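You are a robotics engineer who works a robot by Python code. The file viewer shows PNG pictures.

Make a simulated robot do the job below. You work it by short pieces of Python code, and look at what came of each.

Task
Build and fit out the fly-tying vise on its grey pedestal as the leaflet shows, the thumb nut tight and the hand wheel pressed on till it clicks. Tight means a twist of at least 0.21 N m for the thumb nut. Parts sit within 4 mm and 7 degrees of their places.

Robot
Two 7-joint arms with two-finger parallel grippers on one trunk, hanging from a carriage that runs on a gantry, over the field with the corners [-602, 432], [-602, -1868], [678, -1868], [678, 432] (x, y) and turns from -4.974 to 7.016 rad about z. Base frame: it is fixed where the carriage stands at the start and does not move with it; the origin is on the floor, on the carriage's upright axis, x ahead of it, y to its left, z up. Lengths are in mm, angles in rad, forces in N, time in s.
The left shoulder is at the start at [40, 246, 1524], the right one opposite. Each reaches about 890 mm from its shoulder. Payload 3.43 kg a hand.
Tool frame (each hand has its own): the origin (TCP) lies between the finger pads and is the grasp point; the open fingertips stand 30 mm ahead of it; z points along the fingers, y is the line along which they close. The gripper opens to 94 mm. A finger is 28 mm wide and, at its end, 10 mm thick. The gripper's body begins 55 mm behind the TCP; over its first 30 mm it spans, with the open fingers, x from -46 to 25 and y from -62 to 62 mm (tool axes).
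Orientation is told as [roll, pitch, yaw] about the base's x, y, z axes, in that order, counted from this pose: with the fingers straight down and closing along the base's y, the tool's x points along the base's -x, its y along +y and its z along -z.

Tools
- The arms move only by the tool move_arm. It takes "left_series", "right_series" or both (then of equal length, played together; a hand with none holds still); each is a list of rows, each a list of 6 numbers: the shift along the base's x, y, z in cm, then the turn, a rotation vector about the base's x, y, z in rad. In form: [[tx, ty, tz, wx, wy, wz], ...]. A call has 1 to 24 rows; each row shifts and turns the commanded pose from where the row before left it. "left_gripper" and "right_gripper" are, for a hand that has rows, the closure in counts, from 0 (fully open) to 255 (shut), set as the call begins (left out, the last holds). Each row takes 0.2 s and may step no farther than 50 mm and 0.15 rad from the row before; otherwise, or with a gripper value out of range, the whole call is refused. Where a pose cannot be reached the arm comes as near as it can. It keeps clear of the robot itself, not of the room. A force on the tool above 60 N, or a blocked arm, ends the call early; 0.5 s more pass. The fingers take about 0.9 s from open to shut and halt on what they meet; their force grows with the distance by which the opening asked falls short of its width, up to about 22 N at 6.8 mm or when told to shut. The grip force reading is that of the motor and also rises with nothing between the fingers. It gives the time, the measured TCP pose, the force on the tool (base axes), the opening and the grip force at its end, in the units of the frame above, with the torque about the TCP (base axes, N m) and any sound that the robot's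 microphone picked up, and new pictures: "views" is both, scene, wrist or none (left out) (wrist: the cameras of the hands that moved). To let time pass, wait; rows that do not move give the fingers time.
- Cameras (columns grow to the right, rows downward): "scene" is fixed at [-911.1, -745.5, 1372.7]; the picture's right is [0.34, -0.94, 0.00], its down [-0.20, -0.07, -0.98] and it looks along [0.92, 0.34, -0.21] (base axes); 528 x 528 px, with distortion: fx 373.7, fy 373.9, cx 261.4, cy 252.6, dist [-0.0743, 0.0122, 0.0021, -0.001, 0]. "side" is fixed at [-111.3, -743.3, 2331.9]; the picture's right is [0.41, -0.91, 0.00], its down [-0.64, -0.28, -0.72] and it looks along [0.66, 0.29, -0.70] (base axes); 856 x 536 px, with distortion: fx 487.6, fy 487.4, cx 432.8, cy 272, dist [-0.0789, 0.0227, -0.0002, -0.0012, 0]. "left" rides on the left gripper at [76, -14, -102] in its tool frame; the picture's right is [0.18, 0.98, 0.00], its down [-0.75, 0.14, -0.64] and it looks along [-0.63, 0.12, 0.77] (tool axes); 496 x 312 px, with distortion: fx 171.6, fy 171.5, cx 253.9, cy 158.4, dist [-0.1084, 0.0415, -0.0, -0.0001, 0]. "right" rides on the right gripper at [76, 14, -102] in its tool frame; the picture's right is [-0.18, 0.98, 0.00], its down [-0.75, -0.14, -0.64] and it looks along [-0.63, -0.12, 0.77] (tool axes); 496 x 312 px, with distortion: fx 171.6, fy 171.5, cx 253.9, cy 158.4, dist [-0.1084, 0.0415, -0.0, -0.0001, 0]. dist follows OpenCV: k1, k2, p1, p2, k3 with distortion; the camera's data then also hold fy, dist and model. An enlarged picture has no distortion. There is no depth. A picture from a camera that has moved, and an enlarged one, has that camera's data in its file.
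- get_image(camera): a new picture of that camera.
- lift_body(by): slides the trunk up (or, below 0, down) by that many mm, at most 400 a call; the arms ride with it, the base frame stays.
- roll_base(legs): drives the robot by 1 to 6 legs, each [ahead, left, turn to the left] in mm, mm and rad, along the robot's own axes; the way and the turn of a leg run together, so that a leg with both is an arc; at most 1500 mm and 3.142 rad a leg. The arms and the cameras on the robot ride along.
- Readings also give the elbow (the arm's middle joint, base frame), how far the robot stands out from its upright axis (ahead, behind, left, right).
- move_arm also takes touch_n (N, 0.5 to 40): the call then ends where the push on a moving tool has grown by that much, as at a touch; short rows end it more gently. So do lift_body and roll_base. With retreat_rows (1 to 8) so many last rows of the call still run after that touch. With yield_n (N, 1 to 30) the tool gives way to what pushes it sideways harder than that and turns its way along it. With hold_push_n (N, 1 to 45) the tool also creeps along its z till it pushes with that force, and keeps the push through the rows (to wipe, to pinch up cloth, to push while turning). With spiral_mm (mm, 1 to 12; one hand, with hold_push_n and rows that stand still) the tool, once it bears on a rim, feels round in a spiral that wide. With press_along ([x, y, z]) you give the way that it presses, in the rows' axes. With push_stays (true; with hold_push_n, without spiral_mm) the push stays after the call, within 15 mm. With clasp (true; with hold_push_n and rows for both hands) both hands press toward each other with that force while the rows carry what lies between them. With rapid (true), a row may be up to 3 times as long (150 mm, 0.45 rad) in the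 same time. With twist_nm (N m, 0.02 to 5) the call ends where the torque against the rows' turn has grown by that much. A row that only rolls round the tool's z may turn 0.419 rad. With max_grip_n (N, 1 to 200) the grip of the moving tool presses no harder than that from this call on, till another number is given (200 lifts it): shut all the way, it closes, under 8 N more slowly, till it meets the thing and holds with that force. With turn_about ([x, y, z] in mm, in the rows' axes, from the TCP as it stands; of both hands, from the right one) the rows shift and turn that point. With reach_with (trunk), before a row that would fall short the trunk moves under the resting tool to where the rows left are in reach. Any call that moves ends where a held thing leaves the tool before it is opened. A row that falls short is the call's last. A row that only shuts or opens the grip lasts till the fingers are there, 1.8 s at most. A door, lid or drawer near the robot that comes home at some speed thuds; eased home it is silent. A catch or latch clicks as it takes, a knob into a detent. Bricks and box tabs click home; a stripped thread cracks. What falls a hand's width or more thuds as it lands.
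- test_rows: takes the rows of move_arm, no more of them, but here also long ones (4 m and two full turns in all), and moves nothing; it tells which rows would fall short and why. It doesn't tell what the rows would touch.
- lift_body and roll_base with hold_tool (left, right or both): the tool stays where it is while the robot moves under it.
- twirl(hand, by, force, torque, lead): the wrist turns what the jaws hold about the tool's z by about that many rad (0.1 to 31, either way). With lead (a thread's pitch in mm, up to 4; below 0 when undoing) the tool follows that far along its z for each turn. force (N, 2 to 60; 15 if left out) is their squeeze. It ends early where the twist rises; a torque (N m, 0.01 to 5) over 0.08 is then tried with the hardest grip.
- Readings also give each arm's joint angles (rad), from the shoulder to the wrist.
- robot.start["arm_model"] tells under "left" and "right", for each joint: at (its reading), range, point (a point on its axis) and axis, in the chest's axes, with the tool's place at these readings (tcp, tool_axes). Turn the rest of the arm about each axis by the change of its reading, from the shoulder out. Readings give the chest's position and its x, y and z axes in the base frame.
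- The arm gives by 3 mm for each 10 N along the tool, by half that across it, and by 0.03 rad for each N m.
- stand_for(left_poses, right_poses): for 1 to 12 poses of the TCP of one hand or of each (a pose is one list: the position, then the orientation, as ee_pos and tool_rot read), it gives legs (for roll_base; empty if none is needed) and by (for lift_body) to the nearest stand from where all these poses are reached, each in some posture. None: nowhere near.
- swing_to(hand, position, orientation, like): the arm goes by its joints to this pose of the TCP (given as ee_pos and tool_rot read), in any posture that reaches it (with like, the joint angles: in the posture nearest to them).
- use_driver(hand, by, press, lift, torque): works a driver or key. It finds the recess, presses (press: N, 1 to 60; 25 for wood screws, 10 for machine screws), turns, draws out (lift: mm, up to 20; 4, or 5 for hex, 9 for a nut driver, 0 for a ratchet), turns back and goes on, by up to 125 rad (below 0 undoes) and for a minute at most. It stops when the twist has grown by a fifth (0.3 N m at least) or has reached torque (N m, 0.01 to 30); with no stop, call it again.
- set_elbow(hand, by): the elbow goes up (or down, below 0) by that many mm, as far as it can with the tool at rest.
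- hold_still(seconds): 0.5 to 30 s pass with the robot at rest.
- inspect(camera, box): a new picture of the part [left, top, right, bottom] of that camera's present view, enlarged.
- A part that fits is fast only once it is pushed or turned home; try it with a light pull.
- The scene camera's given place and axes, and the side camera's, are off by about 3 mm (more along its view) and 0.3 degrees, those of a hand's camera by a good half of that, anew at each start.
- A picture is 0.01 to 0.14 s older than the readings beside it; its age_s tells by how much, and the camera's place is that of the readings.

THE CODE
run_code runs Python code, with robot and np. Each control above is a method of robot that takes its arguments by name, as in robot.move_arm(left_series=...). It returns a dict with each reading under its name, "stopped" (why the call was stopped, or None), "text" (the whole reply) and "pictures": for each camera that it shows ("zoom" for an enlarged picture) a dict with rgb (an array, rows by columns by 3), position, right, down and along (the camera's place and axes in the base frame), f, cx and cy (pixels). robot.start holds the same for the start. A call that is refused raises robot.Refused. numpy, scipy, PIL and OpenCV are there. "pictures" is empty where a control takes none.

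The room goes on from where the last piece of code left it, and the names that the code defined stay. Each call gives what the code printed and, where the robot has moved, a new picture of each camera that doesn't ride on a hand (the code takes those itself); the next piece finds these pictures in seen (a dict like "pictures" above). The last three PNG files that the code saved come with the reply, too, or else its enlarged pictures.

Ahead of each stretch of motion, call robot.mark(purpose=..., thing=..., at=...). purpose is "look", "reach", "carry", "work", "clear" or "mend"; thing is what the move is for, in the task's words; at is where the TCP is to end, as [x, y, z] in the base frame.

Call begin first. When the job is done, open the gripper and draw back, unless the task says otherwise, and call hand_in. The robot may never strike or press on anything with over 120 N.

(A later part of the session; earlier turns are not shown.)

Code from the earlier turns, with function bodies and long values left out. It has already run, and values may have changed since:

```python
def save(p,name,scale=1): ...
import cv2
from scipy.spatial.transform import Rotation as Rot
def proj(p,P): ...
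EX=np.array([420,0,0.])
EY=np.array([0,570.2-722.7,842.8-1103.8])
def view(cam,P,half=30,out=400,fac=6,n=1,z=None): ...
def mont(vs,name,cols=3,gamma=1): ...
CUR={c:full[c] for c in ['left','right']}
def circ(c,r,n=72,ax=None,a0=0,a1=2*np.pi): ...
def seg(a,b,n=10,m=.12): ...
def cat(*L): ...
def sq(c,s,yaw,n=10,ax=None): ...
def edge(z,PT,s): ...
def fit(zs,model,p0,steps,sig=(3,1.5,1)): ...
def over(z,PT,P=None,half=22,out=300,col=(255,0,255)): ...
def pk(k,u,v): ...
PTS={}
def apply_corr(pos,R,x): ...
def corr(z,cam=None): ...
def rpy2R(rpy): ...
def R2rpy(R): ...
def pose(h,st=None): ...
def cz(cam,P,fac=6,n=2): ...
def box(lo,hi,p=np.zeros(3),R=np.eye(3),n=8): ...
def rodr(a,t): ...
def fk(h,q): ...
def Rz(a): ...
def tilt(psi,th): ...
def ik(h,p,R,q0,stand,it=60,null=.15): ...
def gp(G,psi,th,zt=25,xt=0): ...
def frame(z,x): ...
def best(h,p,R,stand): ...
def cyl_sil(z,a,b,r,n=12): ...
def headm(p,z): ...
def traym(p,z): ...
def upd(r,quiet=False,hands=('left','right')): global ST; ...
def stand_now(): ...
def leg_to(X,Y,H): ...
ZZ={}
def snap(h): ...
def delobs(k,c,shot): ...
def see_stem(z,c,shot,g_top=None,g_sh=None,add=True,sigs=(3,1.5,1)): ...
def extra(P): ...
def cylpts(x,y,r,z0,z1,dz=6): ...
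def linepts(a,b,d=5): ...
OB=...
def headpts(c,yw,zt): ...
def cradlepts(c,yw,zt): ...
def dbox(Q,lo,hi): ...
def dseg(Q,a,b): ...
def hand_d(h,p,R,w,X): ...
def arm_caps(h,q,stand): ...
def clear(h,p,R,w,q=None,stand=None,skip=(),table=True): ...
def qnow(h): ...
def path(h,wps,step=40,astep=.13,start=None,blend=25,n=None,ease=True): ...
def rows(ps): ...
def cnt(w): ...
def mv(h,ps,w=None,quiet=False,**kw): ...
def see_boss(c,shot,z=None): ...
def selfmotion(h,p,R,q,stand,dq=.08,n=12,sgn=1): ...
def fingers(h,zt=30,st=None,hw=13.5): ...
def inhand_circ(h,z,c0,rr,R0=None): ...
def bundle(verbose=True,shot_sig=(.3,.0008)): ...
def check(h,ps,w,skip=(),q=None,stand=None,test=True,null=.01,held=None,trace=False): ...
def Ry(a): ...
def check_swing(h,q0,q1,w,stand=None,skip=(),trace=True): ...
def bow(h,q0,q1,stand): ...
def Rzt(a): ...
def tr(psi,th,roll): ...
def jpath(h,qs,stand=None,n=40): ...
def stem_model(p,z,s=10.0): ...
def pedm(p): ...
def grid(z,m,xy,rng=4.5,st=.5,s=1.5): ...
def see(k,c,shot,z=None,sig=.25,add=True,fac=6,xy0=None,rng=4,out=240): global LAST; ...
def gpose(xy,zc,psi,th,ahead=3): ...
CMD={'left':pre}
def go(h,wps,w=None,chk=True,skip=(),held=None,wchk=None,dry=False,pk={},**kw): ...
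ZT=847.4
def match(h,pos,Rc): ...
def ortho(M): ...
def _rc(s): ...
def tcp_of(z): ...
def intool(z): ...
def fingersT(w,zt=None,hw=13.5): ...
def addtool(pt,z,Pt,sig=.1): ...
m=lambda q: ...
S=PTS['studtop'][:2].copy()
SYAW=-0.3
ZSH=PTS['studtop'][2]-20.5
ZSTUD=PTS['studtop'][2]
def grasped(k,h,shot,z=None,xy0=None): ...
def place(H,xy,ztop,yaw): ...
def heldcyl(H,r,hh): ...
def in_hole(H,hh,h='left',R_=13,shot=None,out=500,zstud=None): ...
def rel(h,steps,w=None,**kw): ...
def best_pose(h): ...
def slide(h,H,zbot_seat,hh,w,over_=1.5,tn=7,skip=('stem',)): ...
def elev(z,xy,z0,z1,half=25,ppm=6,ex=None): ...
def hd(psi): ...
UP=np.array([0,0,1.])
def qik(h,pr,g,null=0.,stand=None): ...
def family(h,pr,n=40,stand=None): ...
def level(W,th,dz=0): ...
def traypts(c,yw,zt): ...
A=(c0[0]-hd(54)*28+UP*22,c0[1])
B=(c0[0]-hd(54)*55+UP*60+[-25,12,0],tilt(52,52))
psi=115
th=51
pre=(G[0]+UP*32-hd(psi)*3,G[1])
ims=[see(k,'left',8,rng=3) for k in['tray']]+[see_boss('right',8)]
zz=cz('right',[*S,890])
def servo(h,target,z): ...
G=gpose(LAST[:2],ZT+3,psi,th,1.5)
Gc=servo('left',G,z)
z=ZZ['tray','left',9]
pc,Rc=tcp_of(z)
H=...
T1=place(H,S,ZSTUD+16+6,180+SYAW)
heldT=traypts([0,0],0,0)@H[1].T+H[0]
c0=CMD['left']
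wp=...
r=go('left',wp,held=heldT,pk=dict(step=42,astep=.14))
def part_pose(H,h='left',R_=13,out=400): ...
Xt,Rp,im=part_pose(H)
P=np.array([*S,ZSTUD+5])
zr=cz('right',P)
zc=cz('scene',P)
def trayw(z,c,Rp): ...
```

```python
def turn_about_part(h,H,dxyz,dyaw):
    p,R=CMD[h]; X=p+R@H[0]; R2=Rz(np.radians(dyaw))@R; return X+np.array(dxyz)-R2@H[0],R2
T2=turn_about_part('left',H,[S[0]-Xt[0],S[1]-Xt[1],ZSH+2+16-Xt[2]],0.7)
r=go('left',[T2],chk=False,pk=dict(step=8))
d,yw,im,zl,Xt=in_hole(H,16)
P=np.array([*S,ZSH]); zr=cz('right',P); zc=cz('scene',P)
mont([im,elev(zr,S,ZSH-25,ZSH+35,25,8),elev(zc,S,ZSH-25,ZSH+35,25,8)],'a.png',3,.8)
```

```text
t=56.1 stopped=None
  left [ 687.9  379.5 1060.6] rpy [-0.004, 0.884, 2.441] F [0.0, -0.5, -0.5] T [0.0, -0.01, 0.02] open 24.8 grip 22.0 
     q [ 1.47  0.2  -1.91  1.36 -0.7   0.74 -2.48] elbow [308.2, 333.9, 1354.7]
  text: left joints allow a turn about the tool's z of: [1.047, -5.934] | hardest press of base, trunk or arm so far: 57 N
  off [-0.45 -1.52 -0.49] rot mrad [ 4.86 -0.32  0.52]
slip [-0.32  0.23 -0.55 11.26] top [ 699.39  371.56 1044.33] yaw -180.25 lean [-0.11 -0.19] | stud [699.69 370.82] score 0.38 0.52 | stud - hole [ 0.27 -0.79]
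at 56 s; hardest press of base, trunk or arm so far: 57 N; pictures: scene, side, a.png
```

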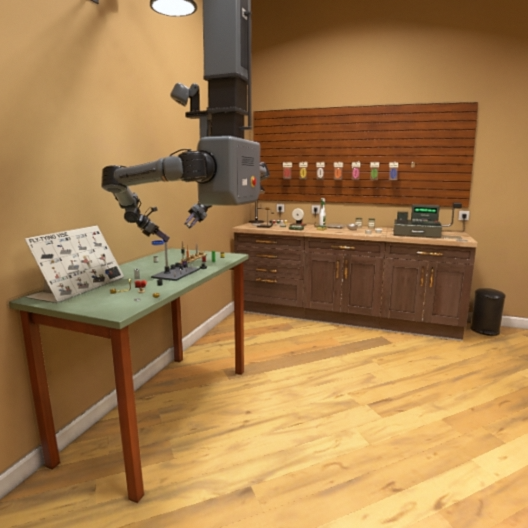

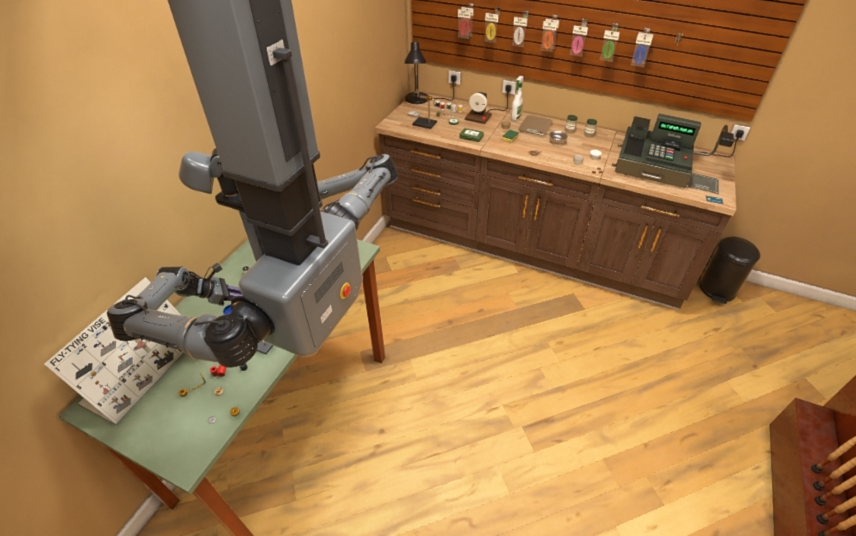

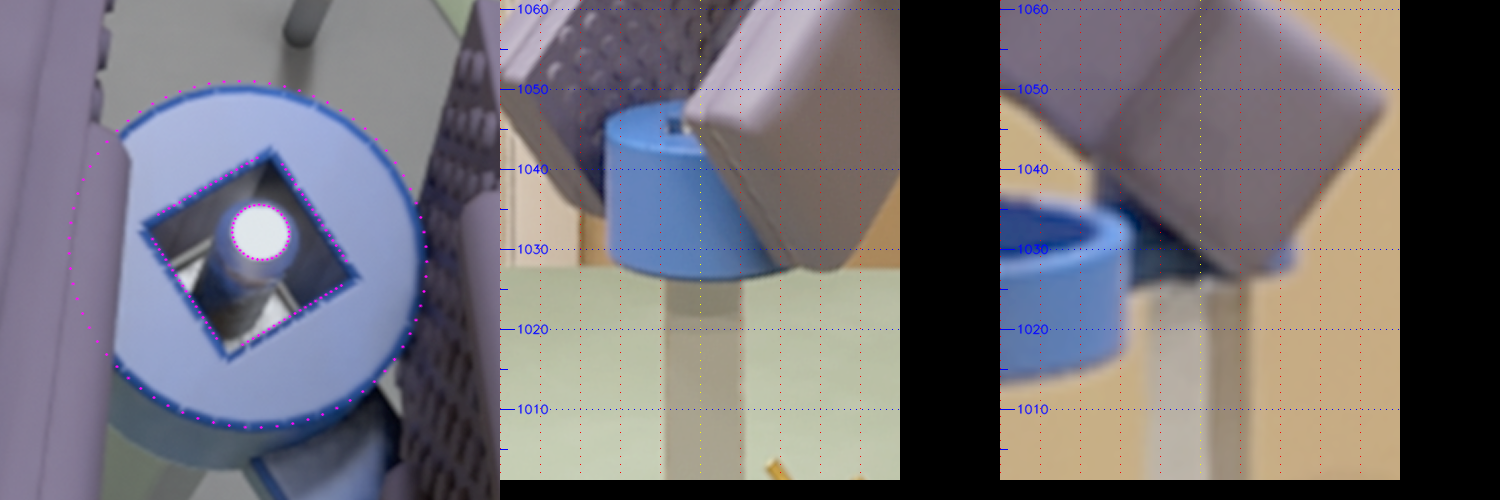

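```python
def thread_on(h,H,d,zbot_now,zseat,hh,w,tn=6,over_=2.,dyaw=0):
    p,R=CMD[h]; D=zbot_now-zseat
    check(h,path(h,[(p-[0,0,D],R)],start=CMD[h]),w,null=0,test=False)
    st=[[d[0],d[1],-.4]]+[[0,0,-1]]*3+[[0,0,-2],[0,0,-3]]; rest=D-8.4-3
    n=max(1,int(np.ceil(rest/15))); st+=[[0,0,-rest/n]]*n+[[0,0,-(3+over_)/5]]*5
    r=rel(h,st,touch_n=tn); p,R=best_pose(h); zb=(p+R@H[0])[2]-hh; print('bottom at %.1f seat %.1f'%(zb,zseat)); return r,zb
ZB=PTS['boss'][2]
r,zb=thread_on('left',H,d,Xt[2]-16,ZB+25,16,24.8)
P=np.array([*S,900.]); zr=cz('right',P); zc=cz('scene',P)
mont([elev(zr,S,855,925,35,7),elev(zc,S,855,925,35,7)],'a.png',3,.8)
```

```text
rows 5 ik err 0.0 margin 0.37 J2min 0.03 q [ 1.25  0.03 -2.08  0.98 -0.58  0.82 -2.63] elbow [ 365.  315. 1281.]
  clear: ['finger-stack 3@5', 'finger-stem 5@5', 'cam-stem 26@5', 'body-stem 34@5', 'finger-ped 40@5', 'finger-table 51@5', 'finger-sBrass 75@3.5']
t=58.0 stopped=stopped in row 7 (left hand): the force on the tool changed by as much as was asked; the commanded pose now lies on the row's line, as far along as the tool got
  left [ 689.2  378.9 1057.1] rpy [-0.002, 0.884, 2.442] F [-1.2, -0.2, 0.6] T [-0.03, 0.01, -0.03] open 24.8 grip 21.8 
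     q [ 1.46  0.19 -1.92  1.35 -0.69  0.74 -2.48] elbow [309.7, 330.6, 1352.4]
  text: left joints allow a turn about the tool's z of: [1.047, -5.934] | hardest press of base, trunk or arm so far: 57 N | stopped in row 7 (left hand): the force on the tool changed by as much as was asked; the commanded pose now lies on the row's line, as far along as the tool got
bottom at 1023.7 seat 895.8
at 58 s; hardest press of base, trunk or arm so far: 57 N; pictures: scene, side, a.png
```

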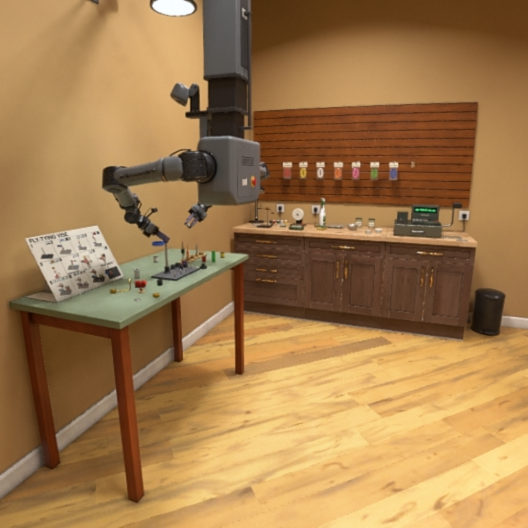

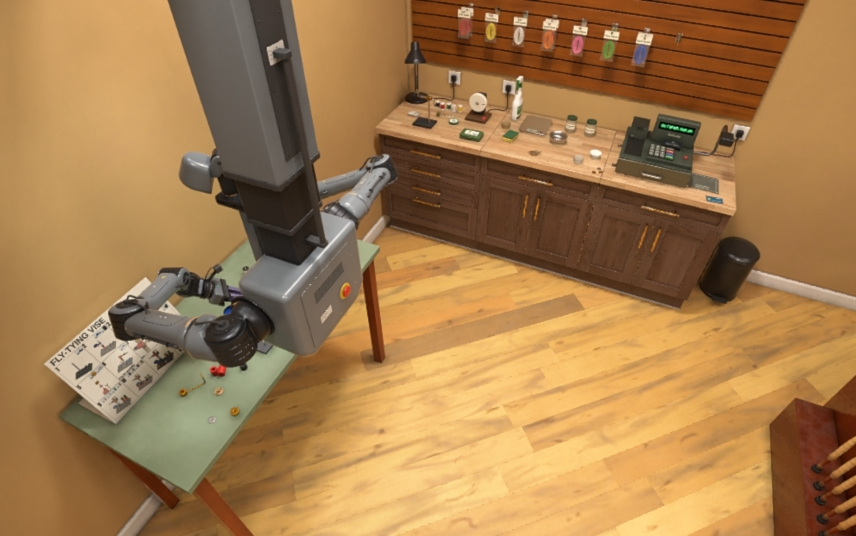

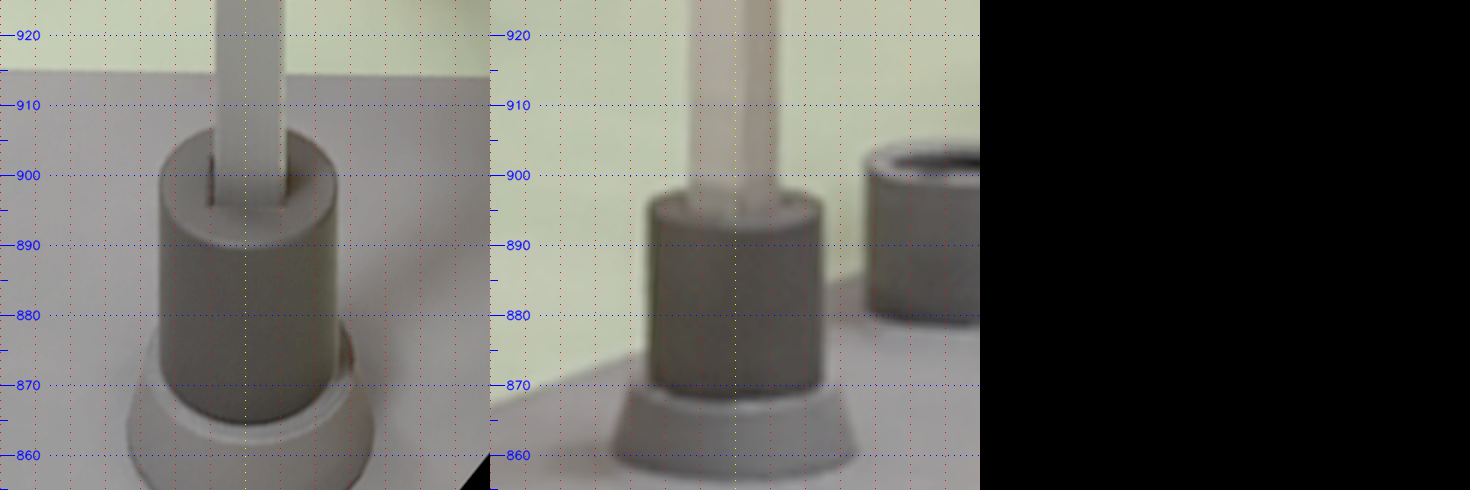

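```python
d,yw,im,zl,Xt=in_hole(H,16)
P=np.array([*S,ZSH]); zr=cz('right',P); zc=cz('scene',P)
mont([im,elev(zr,S,ZSH-25,ZSH+35,25,8),elev(zc,S,ZSH-25,ZSH+35,25,8)],'a.png',3,.8)
snap('left'); pc,Rc=tcp_of(corr(CUR['left'],'left')); save(over(zc,trayw(zc,Xt,Rc@H[1]),P=Xt+[-40,0,-10],half=70,out=700),'b.png')
```

```text
slip [-0.34  0.28 -0.74 11.31] top [ 699.18  371.9  1039.6 ] yaw -180.39 lean [ 0.04 -0.14] | stud [698.48 371.4 ] score 0.37 0.52 | stud - hole [-0.69 -0.54]
at 58 s; hardest press of base, trunk or arm so far: 57 N; pictures: a.png, b.png
```

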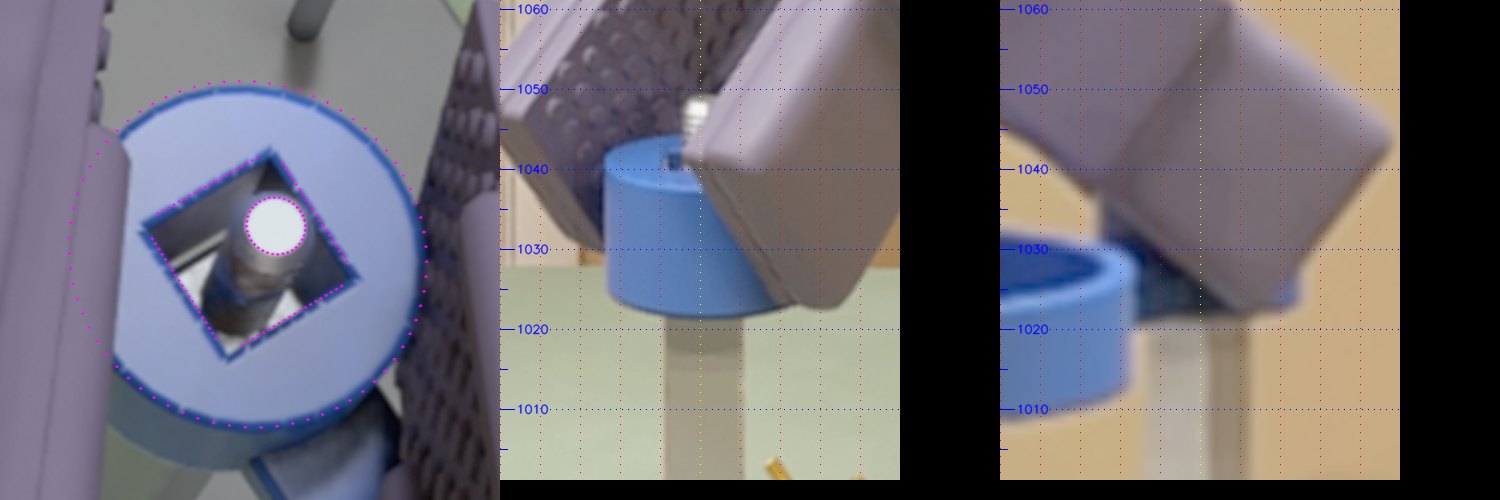

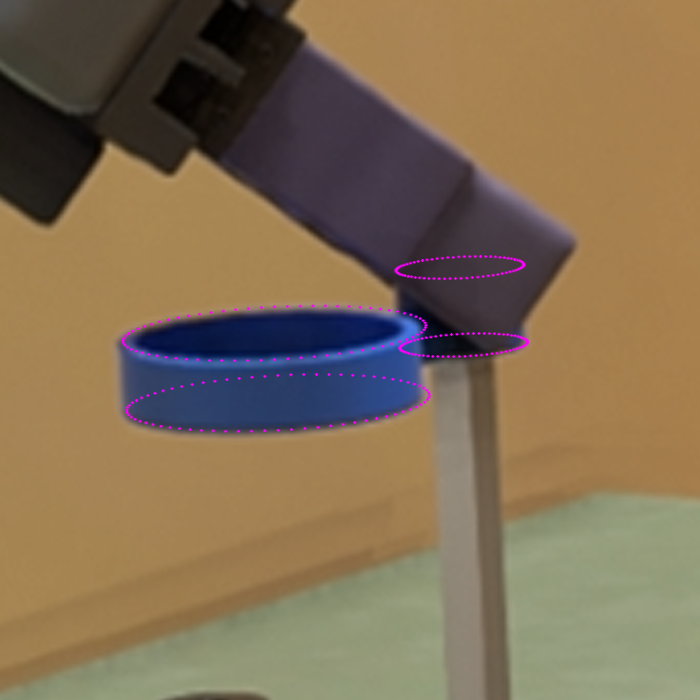

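```python
def thread_on(h,H,d,zbot_now,zseat,hh,w,tn=6,over_=2.,first=-.3):
    p,R=CMD[h]; D=zbot_now-zseat
    st=[[d[0],d[1],first]]+[[0,0,-.8]]*5+[[0,0,-1.5],[0,0,-2.5]]; rest=D-8+first-3
    n=max(1,int(np.ceil(rest/15))); st+=[[0,0,-rest/n]]*n+[[0,0,-(3+over_)/5]]*5
    r=rel(h,st,touch_n=tn); p,R=best_pose(h); zb=(p+R@H[0])[2]-hh; print('bottom at %.1f seat %.1f'%(zb,zseat)); return r,zb
r,zb=thread_on('left',H,[-.7,-.6],Xt[2]-16,ZB+25,16,24.8,tn=7)
P=np.array([*S,zb]); zr=cz('right',P); zc=cz('scene',P)
mont([elev(zr,S,zb-35,zb+35,35,7),elev(zc,S,zb-35,zb+35,35,7)],'a.png',2,.8)
```

```text
t=65.9 stopped=stopped in row 21 (left hand): the force on the tool changed by as much as was asked; the commanded pose now lies on the row's line, as far along as the tool got
  left [689.2 378.2 930.8] rpy [-0.004, 0.884, 2.441] F [-0.3, 0.1, 1.2] T [-0.02, -0.03, 0.0] open 24.8 grip 22.2 
     q [ 1.26  0.04 -2.08  1.01 -0.57  0.81 -2.62] elbow [366.6, 316.3, 1283.3]
  text: left joints allow a turn about the tool's z of: [0.873, -6.283] | hardest press of base, trunk or arm so far: 57 N | stopped in row 21 (left hand): the force on the tool changed by as much as was asked; the commanded pose now lies on the row's line, as far along as the tool got
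bottom at 896.9 seat 895.8
at 66 s; hardest press of base, trunk or arm so far: 57 N; pictures: scene, side, a.png
```

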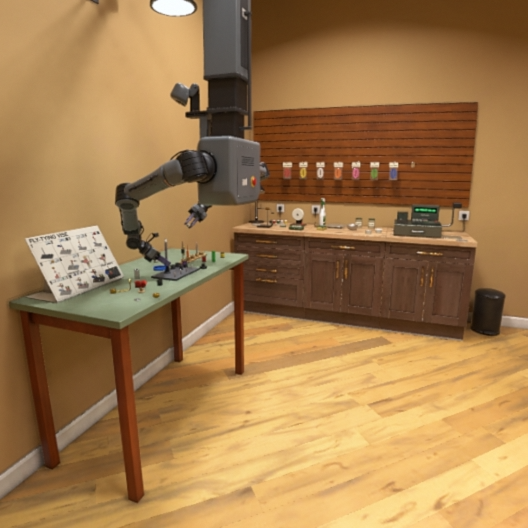

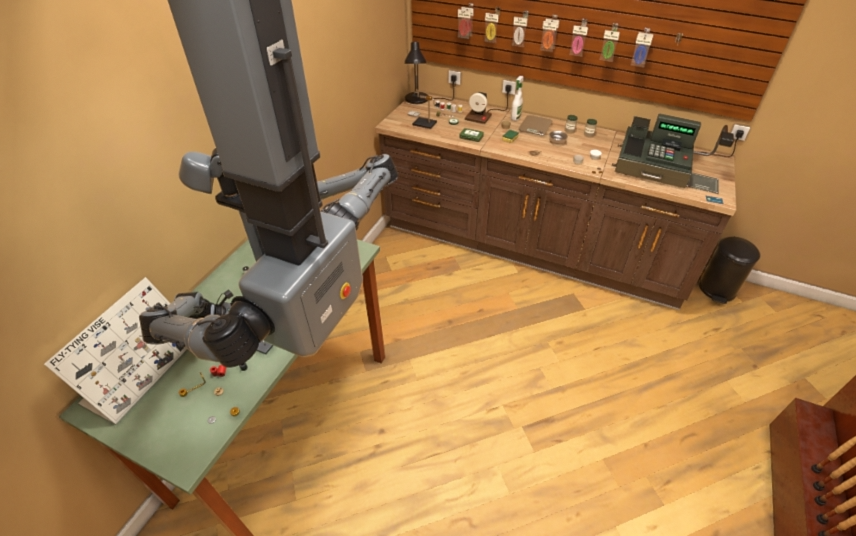

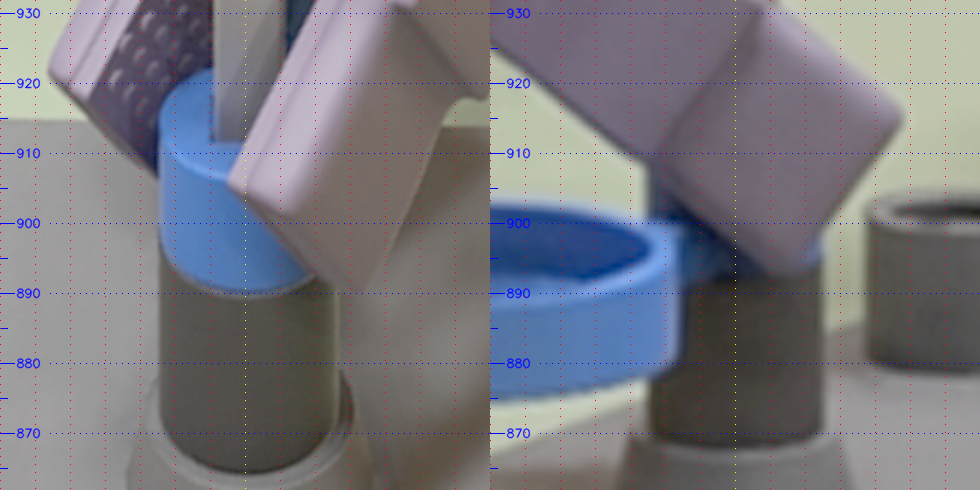

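```python
OB['tray']=traypts(S,np.radians(180),912); c0=CMD['left']=best_pose('left')
psi=8; th=36
G=gpose(PTS['sleeve'],ZT+20,psi,th,-3); pre=(G[0]+UP*40-hd(psi)*3,G[1])
wp=[(c0[0]-hd(-40)*10+UP*24,c0[1]),(c0[0]-hd(-40)*50+UP*58,tilt(-35,48)),(pre[0]+[5,-12,32],tilt(0,38)),pre]
ps=go('left',wp,wchk=38,dry=True,pk=dict(step=30,astep=.12,blend=12))
robot.mark(purpose='clear',thing='blue tray',at=wp[1][0].tolist())
r=mv('left',[[0]*6],38,quiet=True); print(r['left_opening'])
robot.mark(purpose='reach',thing='steel sleeve',at=G[0].tolist())
r=go('left',wp,chk=False,pk=dict(step=30,astep=.12,blend=12))
ims=[see('sleeve','left',11,rng=3,out=400)]; mont(ims,'a.png',3,.7); save(snap('left'),'b.png',2)
```

```text
rows 10 ik err 0.0 margin 0.38 J2min 0.07 q [ 1.25  0.43 -1.86  1.37 -0.55  0.12 -2.09] elbow [ 232.  299. 1293.]
  clear: ['finger-tray 5@0', 'finger-stack 8@0', 'finger-stem 12@0', 'finger-sleeve 16@10', 'body-tray 23@0', 'cam-stem 24@0', 'body-stem 33@0']
  test: every row is in reach
37.9
t=69.1 stopped=None
  left [580.7 484.6 940.4] rpy [0.003, 0.629, -2.998] F [0.1, -0.6, 0.1] T [0.01, -0.01, 0.01] open 37.9 grip 0.1 
     q [ 1.26  0.43 -1.87  1.36 -0.55  0.13 -2.09] elbow [234.7, 299.6, 1295.6]
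  text: left joints allow a turn about the tool's z of: [1.396, -6.283] | hardest press of base, trunk or arm so far: 57 N
  off [-1.05  1.31 -0.66] rot mrad [-2.31 -1.02  2.2 ]
sleeve left d [0.02 0.28] [ 12.5   11.39 -36.41] 0.52
at 69 s; hardest press of base, trunk or arm so far: 57 N; pictures: scene, side, a.png, b.png
```

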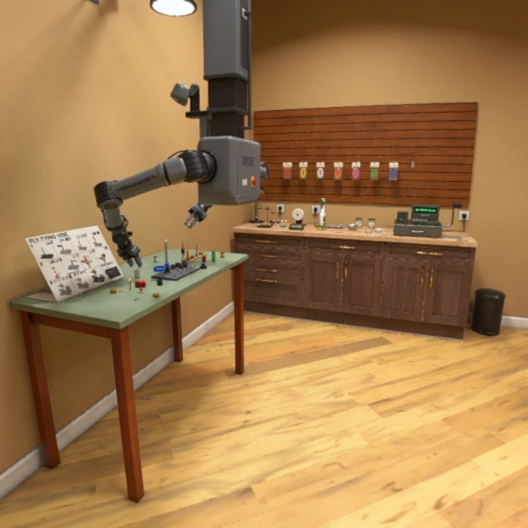

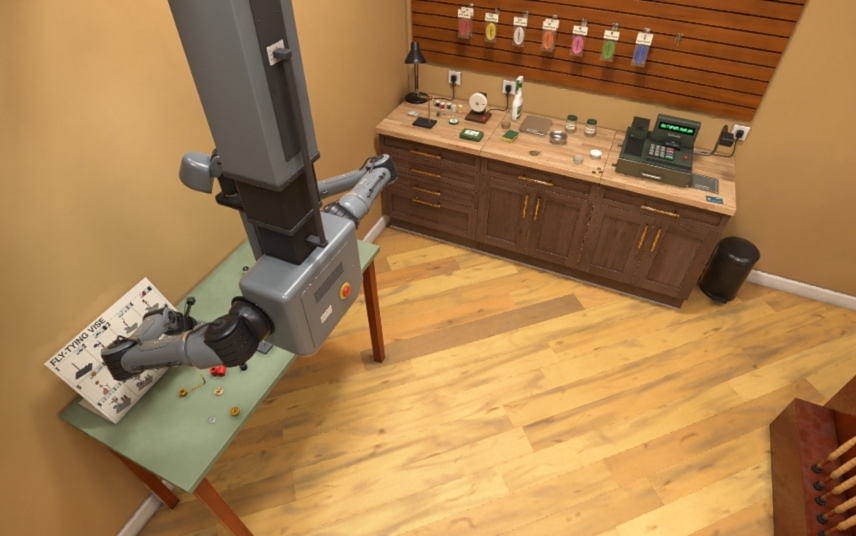

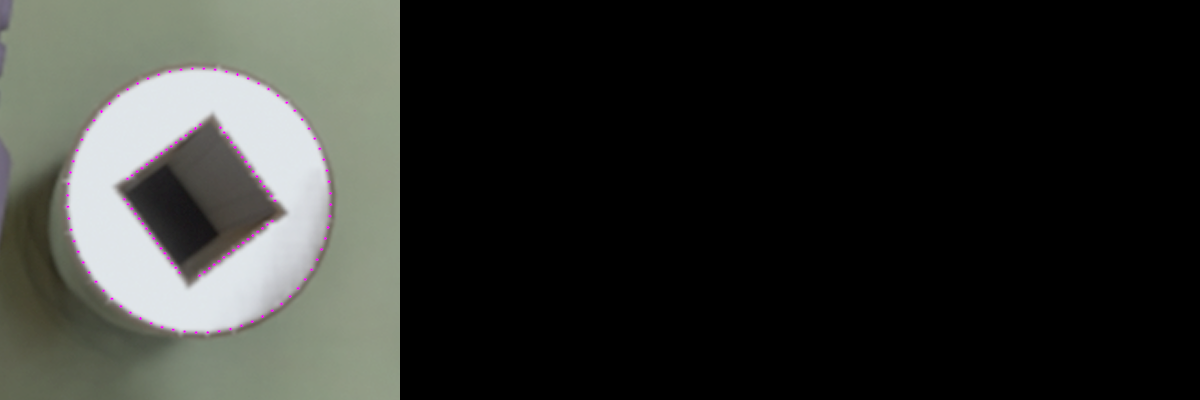

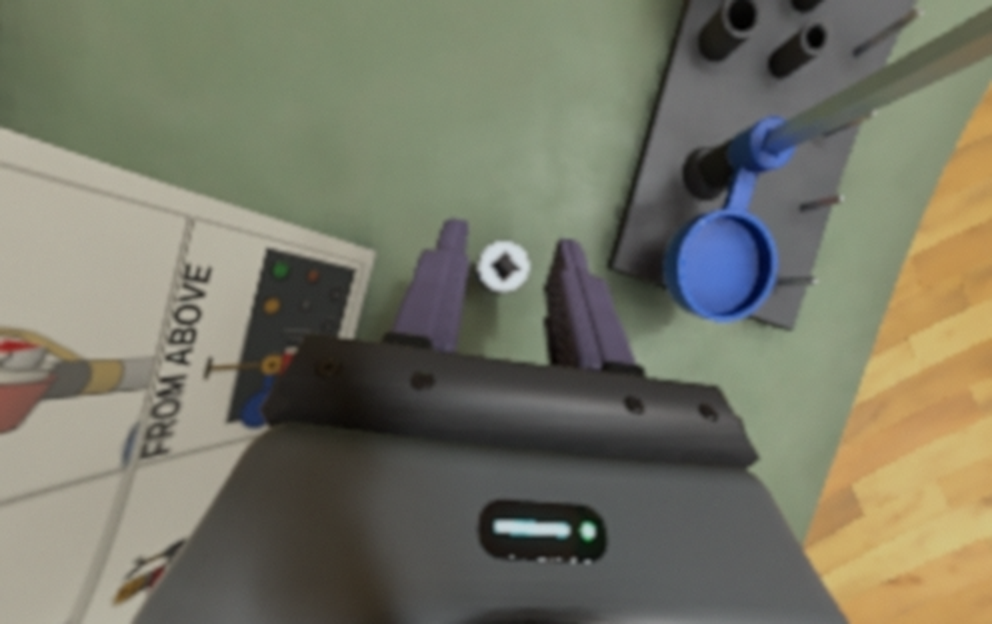

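```python
def rect2(cam,u0,u1,v0,v1,ppm=7,fac=3,O_=np.array([165,712.5,1112.])):
    Pc=O_+EX*(u0+u1)/2+EY*(v0+v1)/2; w=int((u1-u0)*420*ppm); h=int((v1-v0)*302*ppm)
    uu,vv=np.meshgrid(np.linspace(u0,u1,w),np.linspace(v0,v1,h)); P=O_+uu[...,None]*EX+vv[...,None]*EY
    z=cz(cam,Pc,fac); q=proj(z,P.reshape(-1,3)).reshape(h,w,2).astype(np.float32); return cv2.remap(z['rgb'],q[...,0],q[...,1],cv2.INTER_CUBIC)
save(rect2('left',.72,1,.68,1,ppm=8,fac=2.5),'b.png')
def grip(k,G_fn,shot,h='left',w=None,step=14):
    z=ZZ[k,h,shot]; G=G_fn(LAST[:2]); Gc=servo(h,G,z)
    r=go(h,[Gc],w,pk=dict(step=step),skip=(k,))
    im=see(k,h,shot+.1,rng=2.5,out=400,add=False); z=ZZ[k,h,shot+.1]; pc,Rc=tcp_of(z); X=np.array([*LAST[:2],PTS[k][2]]); G=G_fn(LAST[:2])
    have=Rc.T@(X-pc); print('want',G[1].T@(X-G[0]),'have',have)
    if r['stopped'] or abs(have[1])>2.5: mont([im],'a.png',1,.7); return None
    r=mv(h,[[0]*6],0); H,im2=grasped(k,h,shot+.2); mont([im,im2],'a.png',2,.7); OB.pop(k,None); return H
H=grip('sleeve',lambda xy:gpose(xy,ZT+20,psi,th,-3),11)
```

```text
cam pose - cmd [-1.17  0.86  0.39] [-2.89 -0.43 -0.23]
rows 4 ik err 0.0 margin 0.67 J2min 0.37 q [ 1.19  0.37 -1.89  1.25 -0.49  0.14 -2.14] elbow [ 251.  297. 1271.]
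  clear: ['finger-table 20@4', 'finger-ped 45@4', 'finger-leaflet 51@4', 'finger-tray 54@4', 'body-tray 69@4', 'body-leaflet 72@4']
  test: every row is in reach
t=70.2 stopped=None
  left [588.2 482.  899.4] rpy [0.003, 0.629, -3.0] F [0.5, 0.2, 0.3] T [0.0, 0.03, -0.02] open 37.9 grip 0.0 
     q [ 1.19  0.37 -1.89  1.24 -0.5   0.15 -2.14] elbow [253.5, 296.1, 1270.3]
  text: left joints allow a turn about the tool's z of: [1.396, -6.283] | hardest press of base, trunk or arm so far: 57 N
  off [ 2.29 -1.12 -1.27] rot mrad [-5.2  -1.44 -0.03]
sleeve left d [-1.05 -0.15] [ 12.59  11.59 -36.42] 0.53
want [ 5.02 -0.   11.41] have [ 3.66 -1.56  9.16]
t=71.4 stopped=None
  left [588.  482.1 899.6] rpy [0.003, 0.629, -2.994] F [0.3, 0.0, 0.2] T [-0.02, 0.0, -0.02] open 25.0 grip 21.8 
     q [ 1.19  0.37 -1.89  1.25 -0.49  0.14 -2.13] elbow [254.4, 295.8, 1266.7]
  text: left joints allow a turn about the tool's z of: [1.396, -6.283] | hardest press of base, trunk or arm so far: 57 N
sleeve left d [-0.7  -1.94] [ 12.61  11.52 -35.87] 0.45
in tool [3.76 0.51 9.47]
at 71 s; hardest press of base, trunk or arm so far: 57 N; pictures: scene, side, b.png, a.png
```

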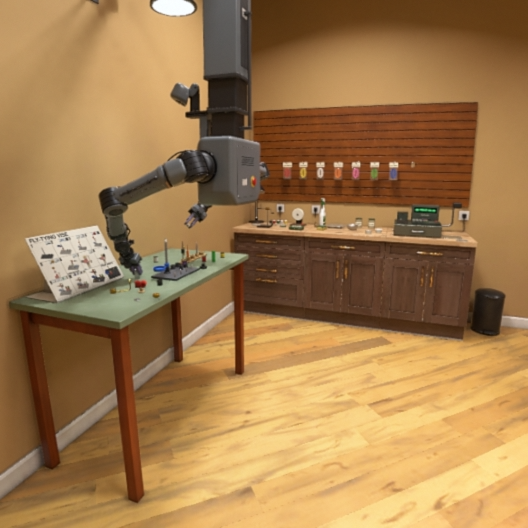

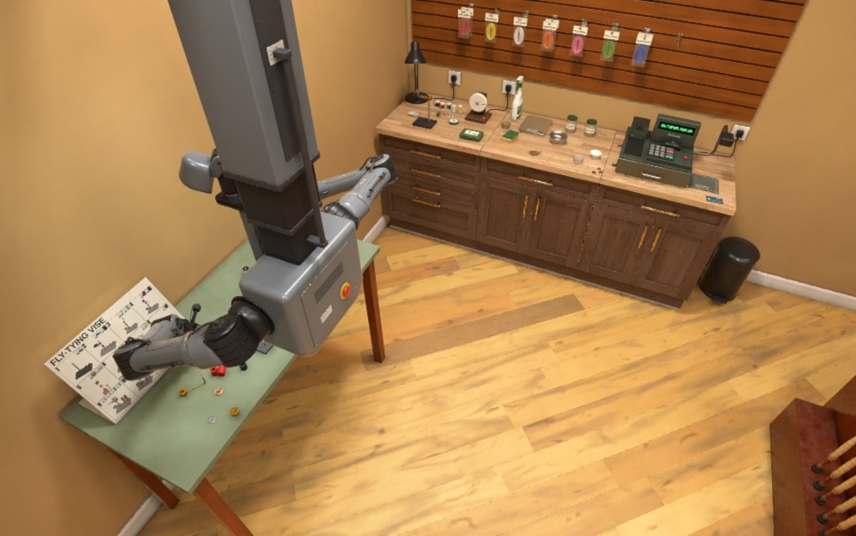

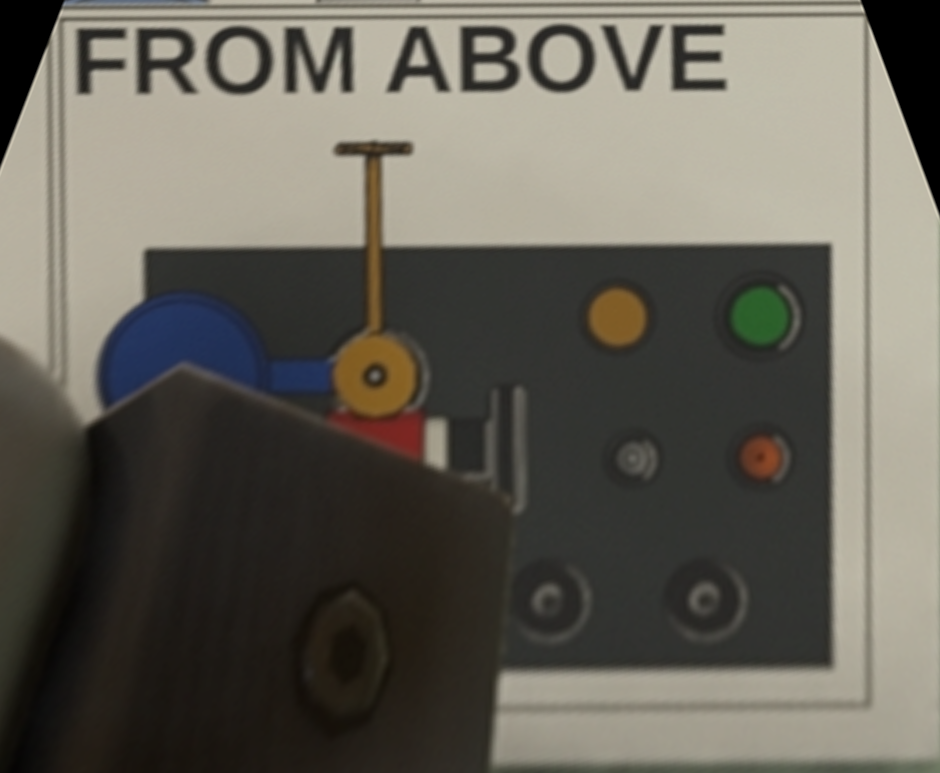

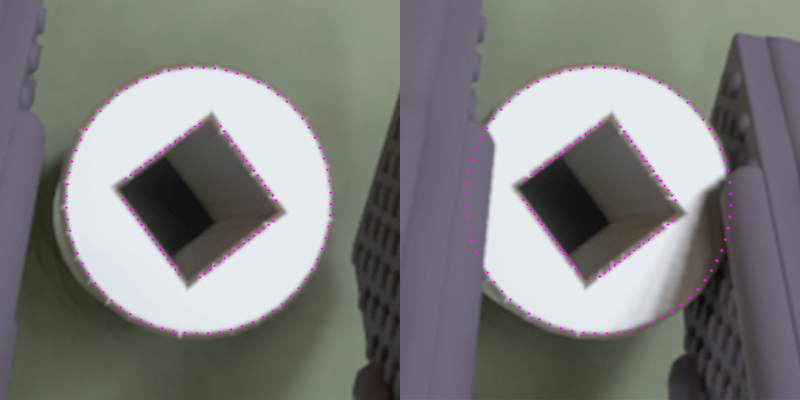

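```python
c0=CMD['left']; T1=place(H,S,ZSTUD+47+6,SYAW)
wp=[(c0[0]+UP*60,c0[1]),(T1[0]+[-62,68,-30],tilt(24,36)),(T1[0]+[-22,24,18],tilt(38,36)),(T1[0]+[0,0,14],T1[1]),T1]
robot.mark(purpose='carry',thing='steel sleeve',at=place(H,S,912+47,SYAW)[0].tolist())
r=go('left',wp,held=heldcyl(H,13,47),pk=dict(step=32,astep=.12,blend=14))
Xt,Rp,im=part_pose(H,R_=12.6)
P=np.array([*S,ZSTUD+15]); zr=cz('right',P); zc=cz('scene',P)
mont([im,elev(zr,S,ZSTUD-25,ZSTUD+55,25,7),elev(zc,S,ZSTUD-25,ZSTUD+55,25,7)],'a.png',3,.8)
```

```text
rows 11 ik err 0.0 margin 0.40 J2min 0.24 q [ 1.43  0.24 -1.67  1.99 -1.06 -0.66 -0.81] elbow [ 297.  331. 1352.]
  clear: ['held-stem 11@11', 'finger-table 20@0', 'finger-stem 26@11', 'finger-ped 51@0', 'finger-leaflet 57@0', 'held-ped 59@0.5', 'finger-tray 61@0']
  test: every row is in reach
t=74.2 stopped=None
  left [ 690.4  366.6 1105.2] rpy [0.005, 0.636, -2.369] F [0.2, 0.1, 0.0] T [-0.05, 0.01, 0.04] open 24.9 grip 22.2 
     q [ 1.43  0.25 -1.67  2.   -1.04 -0.67 -0.82] elbow [294.5, 326.3, 1351.3]
  text: left joints allow a turn about the tool's z of: [2.793, -4.014] | hardest press of base, trunk or arm so far: 57 N
  off [-1.13  0.67  0.12] rot mrad [ 3.28 -6.92  4.16]
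slip [-0.19  0.02 -0.38 11.72] top [ 697.32  372.87 1098.38] score 0.49
at 74 s; hardest press of base, trunk or arm so far: 57 N; pictures: scene, side, a.png
```

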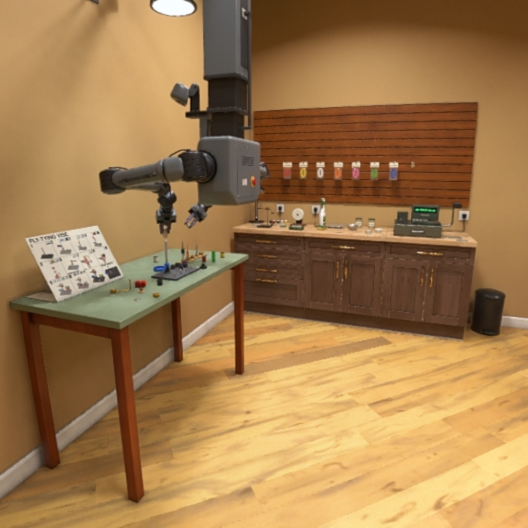

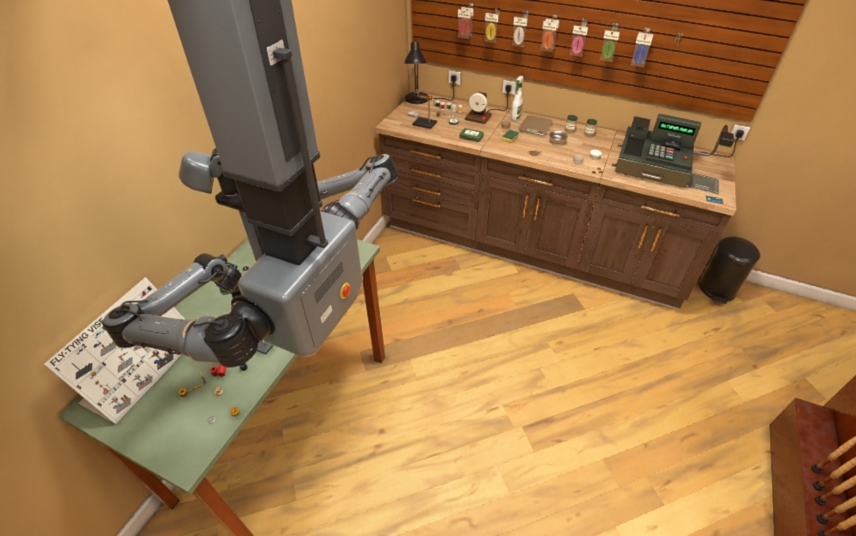

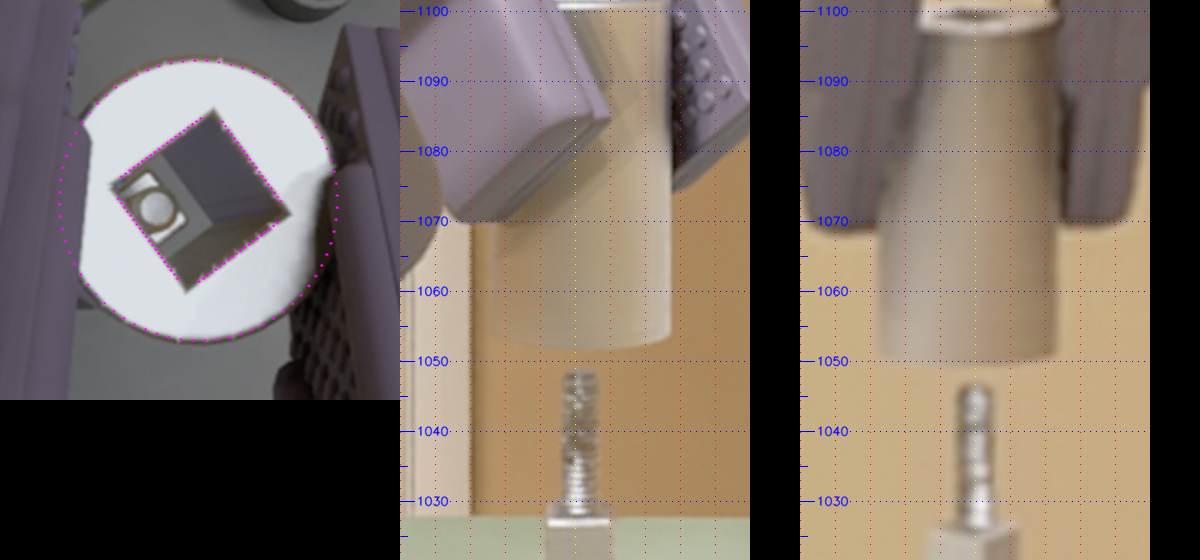

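```python
def side_offsets(zbot,zhi,R_=12.9,cams=('right','scene'),xy=None,zstem=None):
    A=[];b=[];ims=[]; xy=S if xy is None else xy; zst=zstem or (zbot-6,zbot-30)
    for c in cams:
        z=cz(c,[*S,zbot],6,3); a=np.array([*S,0])-z['position']; a[2]=0; a/=np.linalg.norm(a); r=np.array([a[1],-a[0],0])
        def sm(p):
            c_=np.array([*S,0])+p[0]*r; C=[c_+(10/2**.5-.2)*hd(45+90*k+SYAW) for k in range(4)]; lat=[(x-c_)@r for x in C]
            return cat(*[seg(C[i]+UP*zst[0],C[i]+UP*zst[1],20) for i in(np.argmin(lat),np.argmax(lat))])
        pm=lambda p:cyl_sil(z,np.array([*xy,zbot])+p[0]*r,np.array([*xy,zhi])+p[0]*r,R_,20)
        g=np.arange(-3,3.01,.05); ps=g[np.argmax([edge(z,sm([t]),1.2).mean() for t in g])]; pp=g[np.argmax([edge(z,pm([t]),1.2).mean() for t in g])]
        off=ps-(pp+(np.array(xy)-S)@r[:2]); print(c,'stem %.2f part %.2f -> %.2f along'%(ps,pp,off),r[:2]); A.append(r[:2]); b.append(off)
        ims.append(over(z,cat(sm([ps]),pm([pp])),P=[*S,zbot],half=32,out=500))
    return np.array(A),np.array(b),ims
T2=turn_about_part('left',H,[.7,-.9,ZSH+2+47-Xt[2]],0.3)
r=go('left',[T2],chk=False,pk=dict(step=8))
d,yw,im,zl,Xt=in_hole(H,47,R_=12.6)
A_,b_,ims=side_offsets(ZSH+3,ZSH+20); print('in-hole predicts',A_@d)
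mont([im]+ims,'a.png',3,.8)
```

```text
t=75.2 stopped=None
  left [ 692.4  363.  1079.9] rpy [0.007, 0.635, -2.371] F [0.3, 0.3, -0.2] T [-0.03, 0.05, 0.0] open 24.9 grip 22.4 
     q [ 1.38  0.25 -1.71  1.97 -0.98 -0.7  -0.89] elbow [294.1, 327.0, 1333.0]
  text: left joints allow a turn about the tool's z of: [2.793, -4.189] | hardest press of base, trunk or arm so far: 57 N
  off [ 0.14 -2.   -1.93] rot mrad [ 1.43 -7.32 -4.26]
slip [-0.18  0.02 -0.38 11.71] top [ 697.42  370.22 1074.77] yaw -0.56 lean [-0.37 -0.1 ] | stud [697.14 372.81] score 0.49 0.61 | stud - hole [-0.58  2.51]
right stem 0.40 part -2.25 -> 2.65 along [-0.02  1.  ]
scene stem -0.55 part 1.40 -> -1.95 along [ 0.57 -0.82]
in-hole predicts [ 2.53 -2.4 ]
at 75 s; hardest press of base, trunk or arm so far: 57 N; pictures: scene, side, a.png
```

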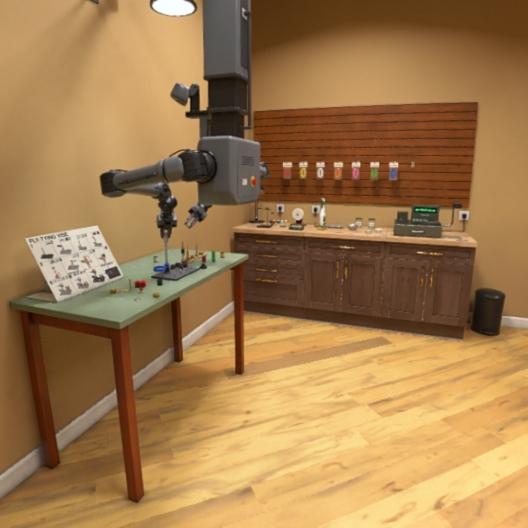

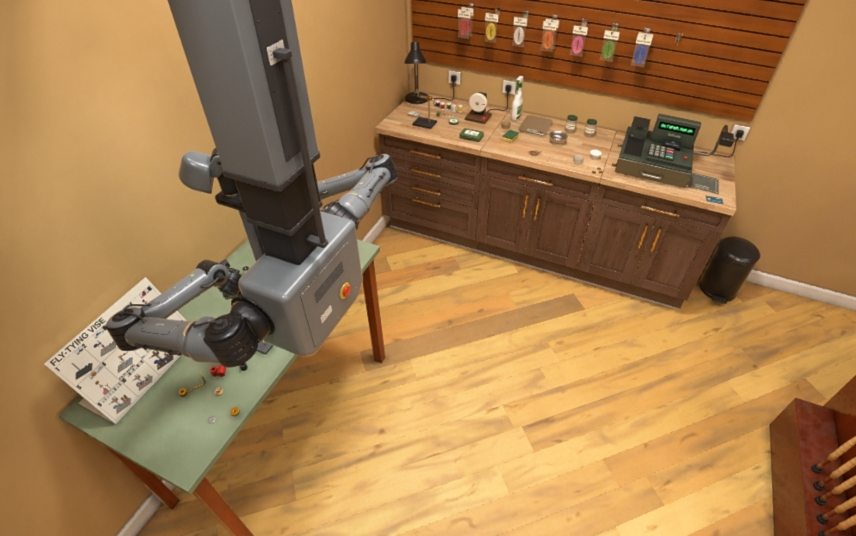

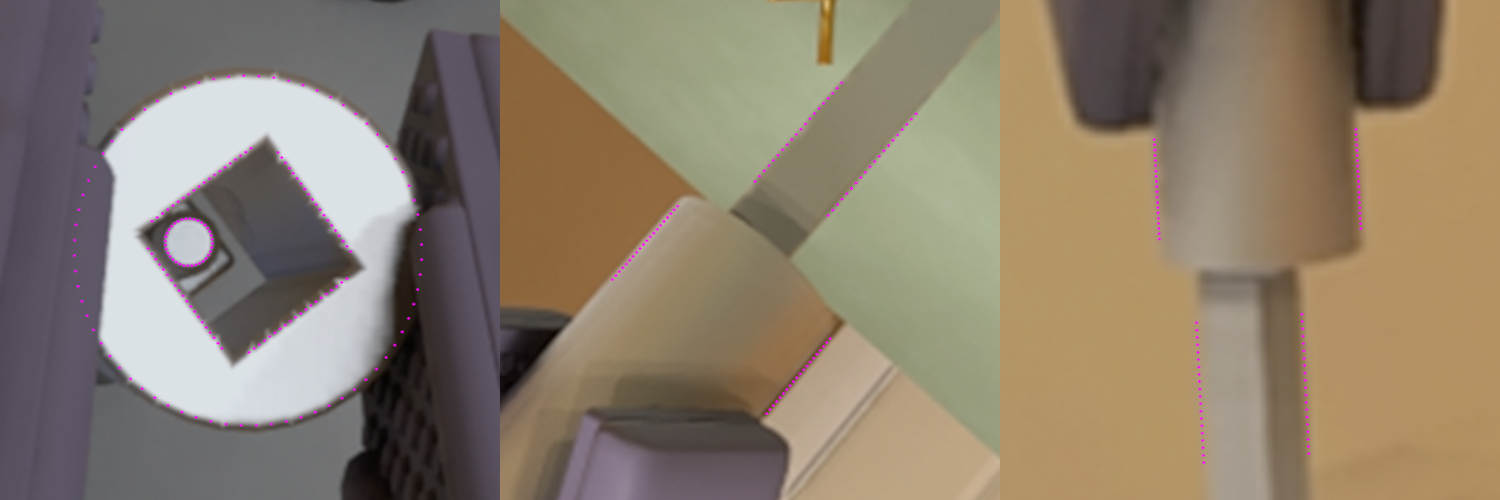

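```python
r=rel('left',[[-.3,1.5,-.1],[-.2,1.0,-.1]],quiet=True)
d,yw,im,zl,Xt=in_hole(H,47,R_=12.6)
A_,b_,ims=side_offsets(ZSH+3,ZSH+20); print('in-hole predicts',A_@d)
mont([im]+ims,'a.png',3,.8)
```

```text
slip [-0.18  0.02 -0.42 11.7 ] top [ 696.86  373.17 1073.96] yaw -0.58 lean [-0.34 -0.12] | stud [697.54 373.38] score 0.49 0.62 | stud - hole [0.4  0.11]
right stem 0.45 part -2.50 -> 2.95 along [-0.03  1.  ]
scene stem -0.60 part -0.45 -> -0.15 along [ 0.57 -0.82]
in-hole predicts [0.1  0.13]
at 76 s; hardest press of base, trunk or arm so far: 57 N; pictures: scene, side, a.png
```

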